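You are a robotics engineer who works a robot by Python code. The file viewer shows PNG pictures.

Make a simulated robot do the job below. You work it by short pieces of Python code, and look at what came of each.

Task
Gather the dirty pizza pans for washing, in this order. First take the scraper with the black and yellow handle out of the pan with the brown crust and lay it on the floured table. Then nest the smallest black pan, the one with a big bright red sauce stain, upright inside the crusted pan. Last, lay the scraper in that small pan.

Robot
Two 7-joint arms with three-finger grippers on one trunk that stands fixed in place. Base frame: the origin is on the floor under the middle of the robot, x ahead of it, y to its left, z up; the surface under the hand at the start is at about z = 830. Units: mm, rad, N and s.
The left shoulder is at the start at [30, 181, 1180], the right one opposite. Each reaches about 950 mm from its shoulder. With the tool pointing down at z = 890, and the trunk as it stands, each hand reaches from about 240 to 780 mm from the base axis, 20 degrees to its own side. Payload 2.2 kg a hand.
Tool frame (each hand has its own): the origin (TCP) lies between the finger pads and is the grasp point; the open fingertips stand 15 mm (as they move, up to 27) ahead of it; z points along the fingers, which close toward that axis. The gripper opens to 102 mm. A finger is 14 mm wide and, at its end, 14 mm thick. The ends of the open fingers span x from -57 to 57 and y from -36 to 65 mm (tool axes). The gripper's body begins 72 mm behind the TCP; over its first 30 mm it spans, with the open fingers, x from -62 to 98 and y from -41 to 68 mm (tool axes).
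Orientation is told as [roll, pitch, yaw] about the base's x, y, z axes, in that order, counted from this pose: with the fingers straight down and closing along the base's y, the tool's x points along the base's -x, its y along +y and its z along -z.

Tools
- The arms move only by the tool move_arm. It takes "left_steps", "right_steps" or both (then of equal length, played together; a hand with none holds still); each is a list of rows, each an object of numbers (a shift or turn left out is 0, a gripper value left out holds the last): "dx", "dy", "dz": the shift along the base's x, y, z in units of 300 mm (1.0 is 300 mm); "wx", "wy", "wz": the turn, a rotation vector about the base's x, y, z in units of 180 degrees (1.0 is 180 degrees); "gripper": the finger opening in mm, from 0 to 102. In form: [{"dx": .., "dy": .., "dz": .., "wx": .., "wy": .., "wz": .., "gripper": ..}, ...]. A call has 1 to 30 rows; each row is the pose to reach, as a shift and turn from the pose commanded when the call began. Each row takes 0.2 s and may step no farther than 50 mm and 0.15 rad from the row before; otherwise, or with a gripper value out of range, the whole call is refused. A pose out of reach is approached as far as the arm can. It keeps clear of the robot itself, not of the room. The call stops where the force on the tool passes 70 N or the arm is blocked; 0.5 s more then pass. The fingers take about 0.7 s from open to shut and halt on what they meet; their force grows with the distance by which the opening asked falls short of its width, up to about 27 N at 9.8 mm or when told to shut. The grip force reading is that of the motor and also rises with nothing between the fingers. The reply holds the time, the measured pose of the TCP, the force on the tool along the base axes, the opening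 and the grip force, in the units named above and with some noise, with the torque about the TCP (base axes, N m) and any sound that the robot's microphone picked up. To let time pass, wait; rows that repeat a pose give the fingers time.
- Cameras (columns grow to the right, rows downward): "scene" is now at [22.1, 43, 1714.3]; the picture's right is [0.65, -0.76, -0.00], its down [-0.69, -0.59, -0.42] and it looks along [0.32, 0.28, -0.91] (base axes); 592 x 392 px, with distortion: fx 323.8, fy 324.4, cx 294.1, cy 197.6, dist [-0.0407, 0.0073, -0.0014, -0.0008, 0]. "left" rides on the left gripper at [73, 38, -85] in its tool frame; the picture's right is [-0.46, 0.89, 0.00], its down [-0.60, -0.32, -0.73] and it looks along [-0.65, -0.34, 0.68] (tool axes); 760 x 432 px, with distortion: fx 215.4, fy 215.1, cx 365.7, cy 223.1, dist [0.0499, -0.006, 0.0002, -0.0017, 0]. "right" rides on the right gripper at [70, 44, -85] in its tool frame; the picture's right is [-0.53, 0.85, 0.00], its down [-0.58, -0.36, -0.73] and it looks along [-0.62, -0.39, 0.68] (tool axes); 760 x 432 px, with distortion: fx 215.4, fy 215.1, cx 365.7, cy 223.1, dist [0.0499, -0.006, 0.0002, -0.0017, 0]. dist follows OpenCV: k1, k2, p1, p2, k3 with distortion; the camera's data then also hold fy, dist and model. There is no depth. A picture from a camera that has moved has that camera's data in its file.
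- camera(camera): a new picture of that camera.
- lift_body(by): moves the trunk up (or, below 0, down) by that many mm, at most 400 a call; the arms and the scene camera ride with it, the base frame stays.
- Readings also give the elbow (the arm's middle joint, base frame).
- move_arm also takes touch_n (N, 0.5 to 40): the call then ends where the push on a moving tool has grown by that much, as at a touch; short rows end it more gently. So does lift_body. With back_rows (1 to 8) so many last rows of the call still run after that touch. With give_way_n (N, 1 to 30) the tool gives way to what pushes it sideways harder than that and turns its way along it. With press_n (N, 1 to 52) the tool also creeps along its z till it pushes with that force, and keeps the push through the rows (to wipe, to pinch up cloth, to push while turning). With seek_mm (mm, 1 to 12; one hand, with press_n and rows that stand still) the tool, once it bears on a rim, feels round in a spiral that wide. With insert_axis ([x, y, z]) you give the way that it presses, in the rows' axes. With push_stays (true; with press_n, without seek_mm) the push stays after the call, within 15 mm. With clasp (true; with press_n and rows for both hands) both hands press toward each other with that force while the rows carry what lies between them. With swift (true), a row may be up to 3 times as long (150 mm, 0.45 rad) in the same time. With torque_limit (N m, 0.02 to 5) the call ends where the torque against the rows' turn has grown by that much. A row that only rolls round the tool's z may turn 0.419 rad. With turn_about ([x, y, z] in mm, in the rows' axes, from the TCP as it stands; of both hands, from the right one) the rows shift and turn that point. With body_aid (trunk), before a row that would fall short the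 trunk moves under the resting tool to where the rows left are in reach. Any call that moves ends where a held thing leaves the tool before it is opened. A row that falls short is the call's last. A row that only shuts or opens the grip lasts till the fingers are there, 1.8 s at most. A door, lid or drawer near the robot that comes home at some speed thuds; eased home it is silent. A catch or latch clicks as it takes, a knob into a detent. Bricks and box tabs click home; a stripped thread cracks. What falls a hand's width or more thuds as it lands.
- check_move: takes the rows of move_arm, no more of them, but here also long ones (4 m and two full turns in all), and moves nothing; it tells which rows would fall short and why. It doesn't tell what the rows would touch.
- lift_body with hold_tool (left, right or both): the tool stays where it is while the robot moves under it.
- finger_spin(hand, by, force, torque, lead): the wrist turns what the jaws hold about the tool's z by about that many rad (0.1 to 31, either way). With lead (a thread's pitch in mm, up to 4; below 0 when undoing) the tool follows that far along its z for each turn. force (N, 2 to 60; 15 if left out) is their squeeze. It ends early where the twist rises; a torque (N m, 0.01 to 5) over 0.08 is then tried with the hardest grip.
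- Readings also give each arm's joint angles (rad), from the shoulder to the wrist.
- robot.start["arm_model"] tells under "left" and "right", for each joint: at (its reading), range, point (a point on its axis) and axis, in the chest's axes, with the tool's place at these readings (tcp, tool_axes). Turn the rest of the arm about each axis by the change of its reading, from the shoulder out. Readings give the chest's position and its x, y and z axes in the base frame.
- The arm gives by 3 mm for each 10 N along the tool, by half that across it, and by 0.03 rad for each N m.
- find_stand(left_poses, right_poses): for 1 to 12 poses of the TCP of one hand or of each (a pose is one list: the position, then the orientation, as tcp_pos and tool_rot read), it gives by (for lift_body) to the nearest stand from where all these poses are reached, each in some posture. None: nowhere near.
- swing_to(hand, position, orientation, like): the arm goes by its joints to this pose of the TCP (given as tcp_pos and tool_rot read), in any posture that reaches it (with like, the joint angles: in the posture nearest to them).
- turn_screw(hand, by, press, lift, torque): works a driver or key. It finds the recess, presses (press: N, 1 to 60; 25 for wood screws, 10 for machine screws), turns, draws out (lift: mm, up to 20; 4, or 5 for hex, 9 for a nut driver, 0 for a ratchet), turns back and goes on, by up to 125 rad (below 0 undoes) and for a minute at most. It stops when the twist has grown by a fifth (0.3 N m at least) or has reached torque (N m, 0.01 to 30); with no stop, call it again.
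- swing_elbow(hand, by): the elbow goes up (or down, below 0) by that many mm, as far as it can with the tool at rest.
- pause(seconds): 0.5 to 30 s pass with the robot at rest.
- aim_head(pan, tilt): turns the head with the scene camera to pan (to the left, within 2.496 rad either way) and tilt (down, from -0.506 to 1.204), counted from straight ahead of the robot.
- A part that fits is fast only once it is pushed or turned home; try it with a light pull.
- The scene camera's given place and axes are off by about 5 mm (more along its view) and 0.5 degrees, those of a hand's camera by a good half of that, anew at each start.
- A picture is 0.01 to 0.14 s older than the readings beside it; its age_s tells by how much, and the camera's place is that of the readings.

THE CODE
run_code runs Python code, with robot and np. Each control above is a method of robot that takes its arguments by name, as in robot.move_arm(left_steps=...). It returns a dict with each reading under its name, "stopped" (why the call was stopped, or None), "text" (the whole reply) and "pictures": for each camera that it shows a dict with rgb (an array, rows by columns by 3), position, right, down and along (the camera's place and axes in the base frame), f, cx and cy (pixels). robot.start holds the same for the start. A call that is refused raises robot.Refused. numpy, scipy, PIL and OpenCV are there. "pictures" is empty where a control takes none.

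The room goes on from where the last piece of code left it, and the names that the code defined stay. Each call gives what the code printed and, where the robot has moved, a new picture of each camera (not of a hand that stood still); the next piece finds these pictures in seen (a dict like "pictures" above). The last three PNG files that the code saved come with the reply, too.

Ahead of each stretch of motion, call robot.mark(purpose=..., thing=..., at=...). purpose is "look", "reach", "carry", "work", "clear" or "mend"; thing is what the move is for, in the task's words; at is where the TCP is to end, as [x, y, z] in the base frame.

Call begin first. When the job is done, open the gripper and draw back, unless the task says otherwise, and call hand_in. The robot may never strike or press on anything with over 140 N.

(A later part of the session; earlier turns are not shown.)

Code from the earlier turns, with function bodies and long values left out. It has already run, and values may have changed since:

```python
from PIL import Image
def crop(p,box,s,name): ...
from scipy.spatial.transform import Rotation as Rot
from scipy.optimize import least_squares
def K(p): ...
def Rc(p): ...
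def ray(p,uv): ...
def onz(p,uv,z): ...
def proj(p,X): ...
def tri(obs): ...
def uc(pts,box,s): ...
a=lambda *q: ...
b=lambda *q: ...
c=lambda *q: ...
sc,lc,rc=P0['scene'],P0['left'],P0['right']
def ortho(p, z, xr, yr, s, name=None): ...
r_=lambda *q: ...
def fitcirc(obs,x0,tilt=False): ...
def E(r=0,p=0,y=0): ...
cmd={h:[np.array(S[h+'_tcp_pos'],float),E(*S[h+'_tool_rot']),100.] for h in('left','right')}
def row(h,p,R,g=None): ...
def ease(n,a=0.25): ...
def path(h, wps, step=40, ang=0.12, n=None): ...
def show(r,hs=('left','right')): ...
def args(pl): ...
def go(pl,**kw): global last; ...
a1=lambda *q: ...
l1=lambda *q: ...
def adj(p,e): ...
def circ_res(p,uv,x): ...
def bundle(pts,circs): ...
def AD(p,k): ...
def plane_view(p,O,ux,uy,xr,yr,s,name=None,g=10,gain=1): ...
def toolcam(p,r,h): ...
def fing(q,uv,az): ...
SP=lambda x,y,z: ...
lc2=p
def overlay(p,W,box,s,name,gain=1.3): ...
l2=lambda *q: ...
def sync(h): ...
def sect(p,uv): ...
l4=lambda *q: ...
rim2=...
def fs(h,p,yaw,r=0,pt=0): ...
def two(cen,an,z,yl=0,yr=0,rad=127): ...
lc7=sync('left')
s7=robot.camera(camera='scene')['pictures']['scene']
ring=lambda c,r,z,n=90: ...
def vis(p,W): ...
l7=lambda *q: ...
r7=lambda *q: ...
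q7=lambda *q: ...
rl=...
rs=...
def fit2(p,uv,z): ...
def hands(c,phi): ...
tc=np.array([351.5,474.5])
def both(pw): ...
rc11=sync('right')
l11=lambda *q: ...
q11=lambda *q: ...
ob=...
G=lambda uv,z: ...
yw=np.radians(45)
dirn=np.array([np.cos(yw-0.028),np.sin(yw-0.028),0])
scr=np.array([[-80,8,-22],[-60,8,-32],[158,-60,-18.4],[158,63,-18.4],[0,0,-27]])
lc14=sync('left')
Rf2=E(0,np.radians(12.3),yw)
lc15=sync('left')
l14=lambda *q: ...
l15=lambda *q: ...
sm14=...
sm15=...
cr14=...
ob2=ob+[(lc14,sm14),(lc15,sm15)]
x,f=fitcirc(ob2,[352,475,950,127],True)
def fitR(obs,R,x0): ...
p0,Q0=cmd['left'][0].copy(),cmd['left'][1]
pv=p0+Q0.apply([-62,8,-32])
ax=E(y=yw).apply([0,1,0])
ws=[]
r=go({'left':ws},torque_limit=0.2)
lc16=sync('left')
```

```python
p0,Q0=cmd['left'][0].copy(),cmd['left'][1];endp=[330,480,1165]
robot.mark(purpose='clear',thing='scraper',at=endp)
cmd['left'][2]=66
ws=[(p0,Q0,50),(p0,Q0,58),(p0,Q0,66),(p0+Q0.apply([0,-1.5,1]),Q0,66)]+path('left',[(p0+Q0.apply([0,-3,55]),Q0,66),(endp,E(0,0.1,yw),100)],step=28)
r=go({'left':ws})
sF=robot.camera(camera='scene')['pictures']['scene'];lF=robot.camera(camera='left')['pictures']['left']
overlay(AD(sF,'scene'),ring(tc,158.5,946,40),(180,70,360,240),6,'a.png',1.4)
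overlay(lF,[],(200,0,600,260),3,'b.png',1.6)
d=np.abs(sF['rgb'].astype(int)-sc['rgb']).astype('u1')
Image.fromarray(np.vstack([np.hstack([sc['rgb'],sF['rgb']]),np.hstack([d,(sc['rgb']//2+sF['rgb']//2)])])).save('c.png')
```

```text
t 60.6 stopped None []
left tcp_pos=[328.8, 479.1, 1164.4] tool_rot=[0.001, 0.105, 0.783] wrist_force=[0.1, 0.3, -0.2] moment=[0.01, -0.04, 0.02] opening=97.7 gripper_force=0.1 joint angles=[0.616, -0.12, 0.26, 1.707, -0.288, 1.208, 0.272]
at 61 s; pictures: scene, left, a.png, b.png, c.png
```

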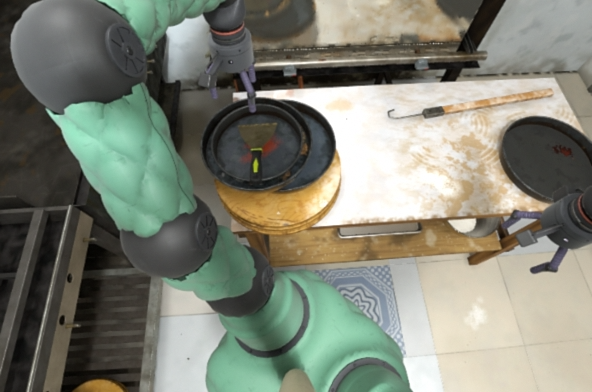

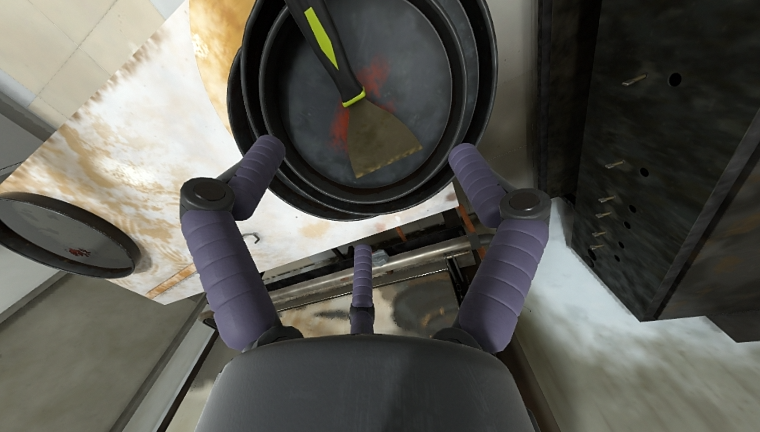

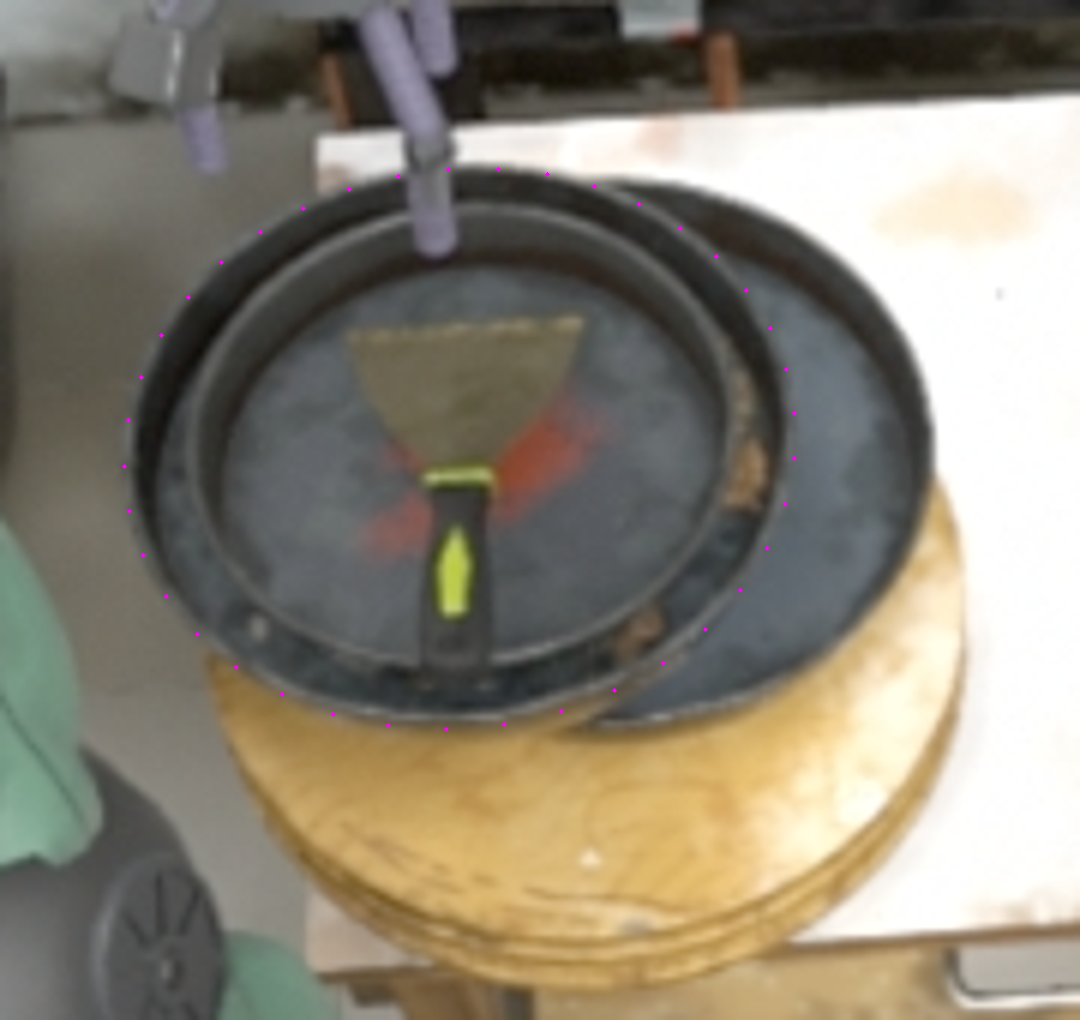

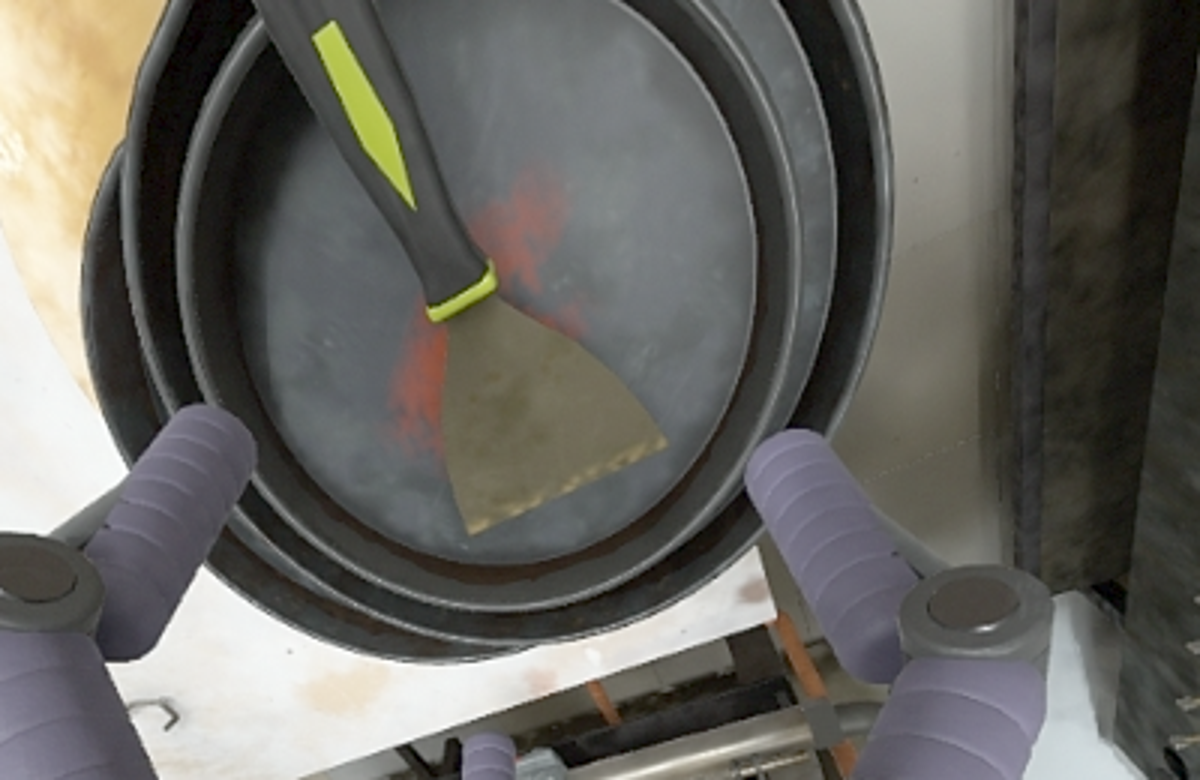

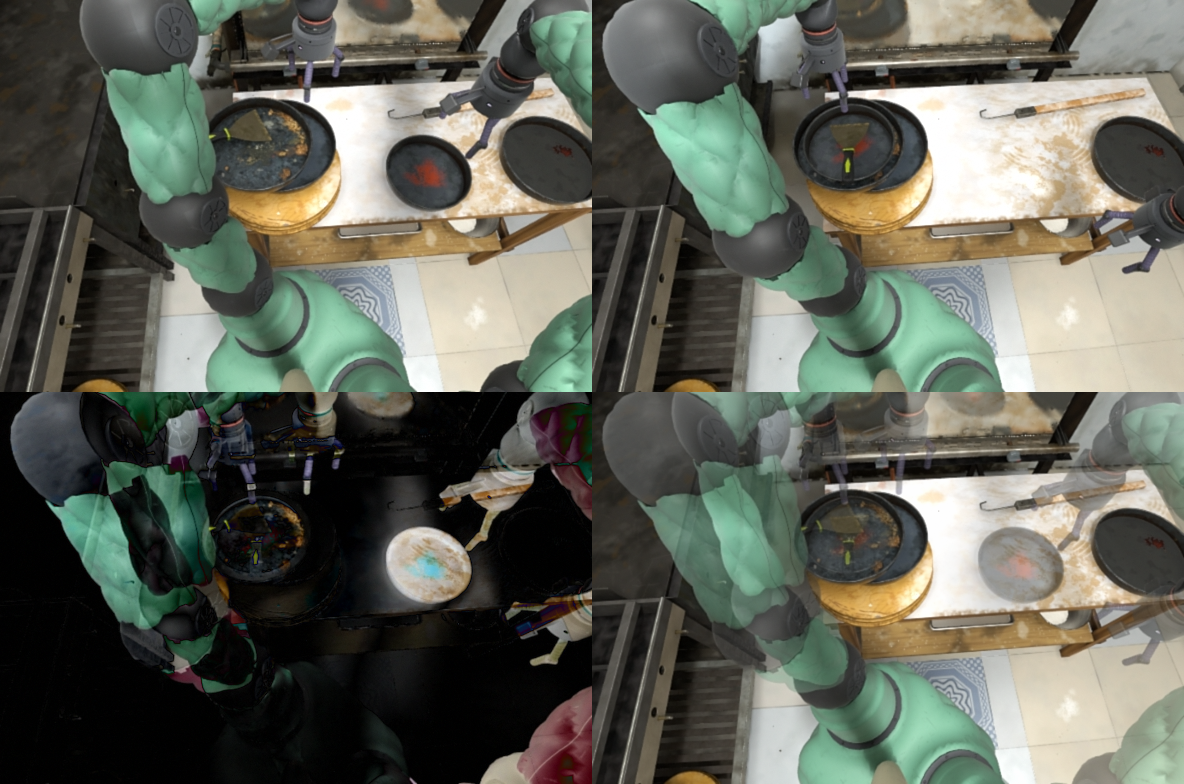

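```python
r=robot.pause(seconds=2);show(r)
lG=robot.camera(camera='left')['pictures']['left']
def yc(p):
    im=p['rgb'][:130,280:400].astype(int);m=(im[...,1]-im[...,2]>60)&(im[...,1]>im[...,0]);return np.argwhere(m).mean(0),m.sum()
print(yc(lF),yc(lG))
```

```text
t 62.6 stopped None [('left_mean force', [0.0, -0.07, -0.03]), ('right_mean force', [0.24, -0.19, 0.13])]
left tcp_pos=[328.6, 479.4, 1164.7] tool_rot=[0.001, 0.105, 0.785] wrist_force=[-0.2, -1.6, 0.6] moment=[0.0, 0.0, -0.01] opening=97.7 gripper_force=0.0 joint angles=[0.616, -0.122, 0.258, 1.707, -0.288, 1.208, 0.271]
right tcp_pos=[470.4, -190.8, 1112.6] tool_rot=[-0.011, 0.005, -0.001] wrist_force=[-0.1, 0.1, -0.9] moment=[-0.05, 0.0, 0.01] opening=96.9 gripper_force=0.2 joint angles=[-0.11, 0.129, 0.342, 1.751, -0.428, 1.005, 0.36]
(array([45.15, 45.83]), np.int64(714)) (array([44.57, 45.34]), np.int64(724))
at 63 s; pictures: scene
```

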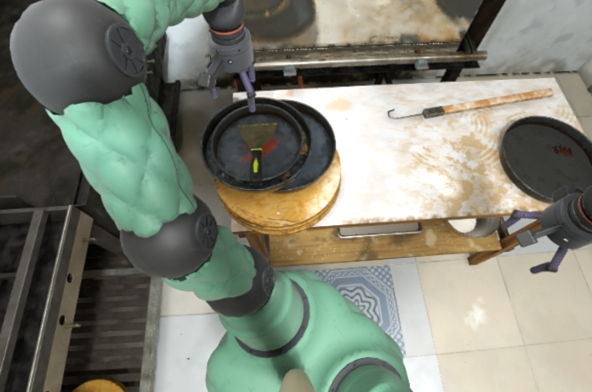

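Request:
hand_in()

```text
Handed in.
```

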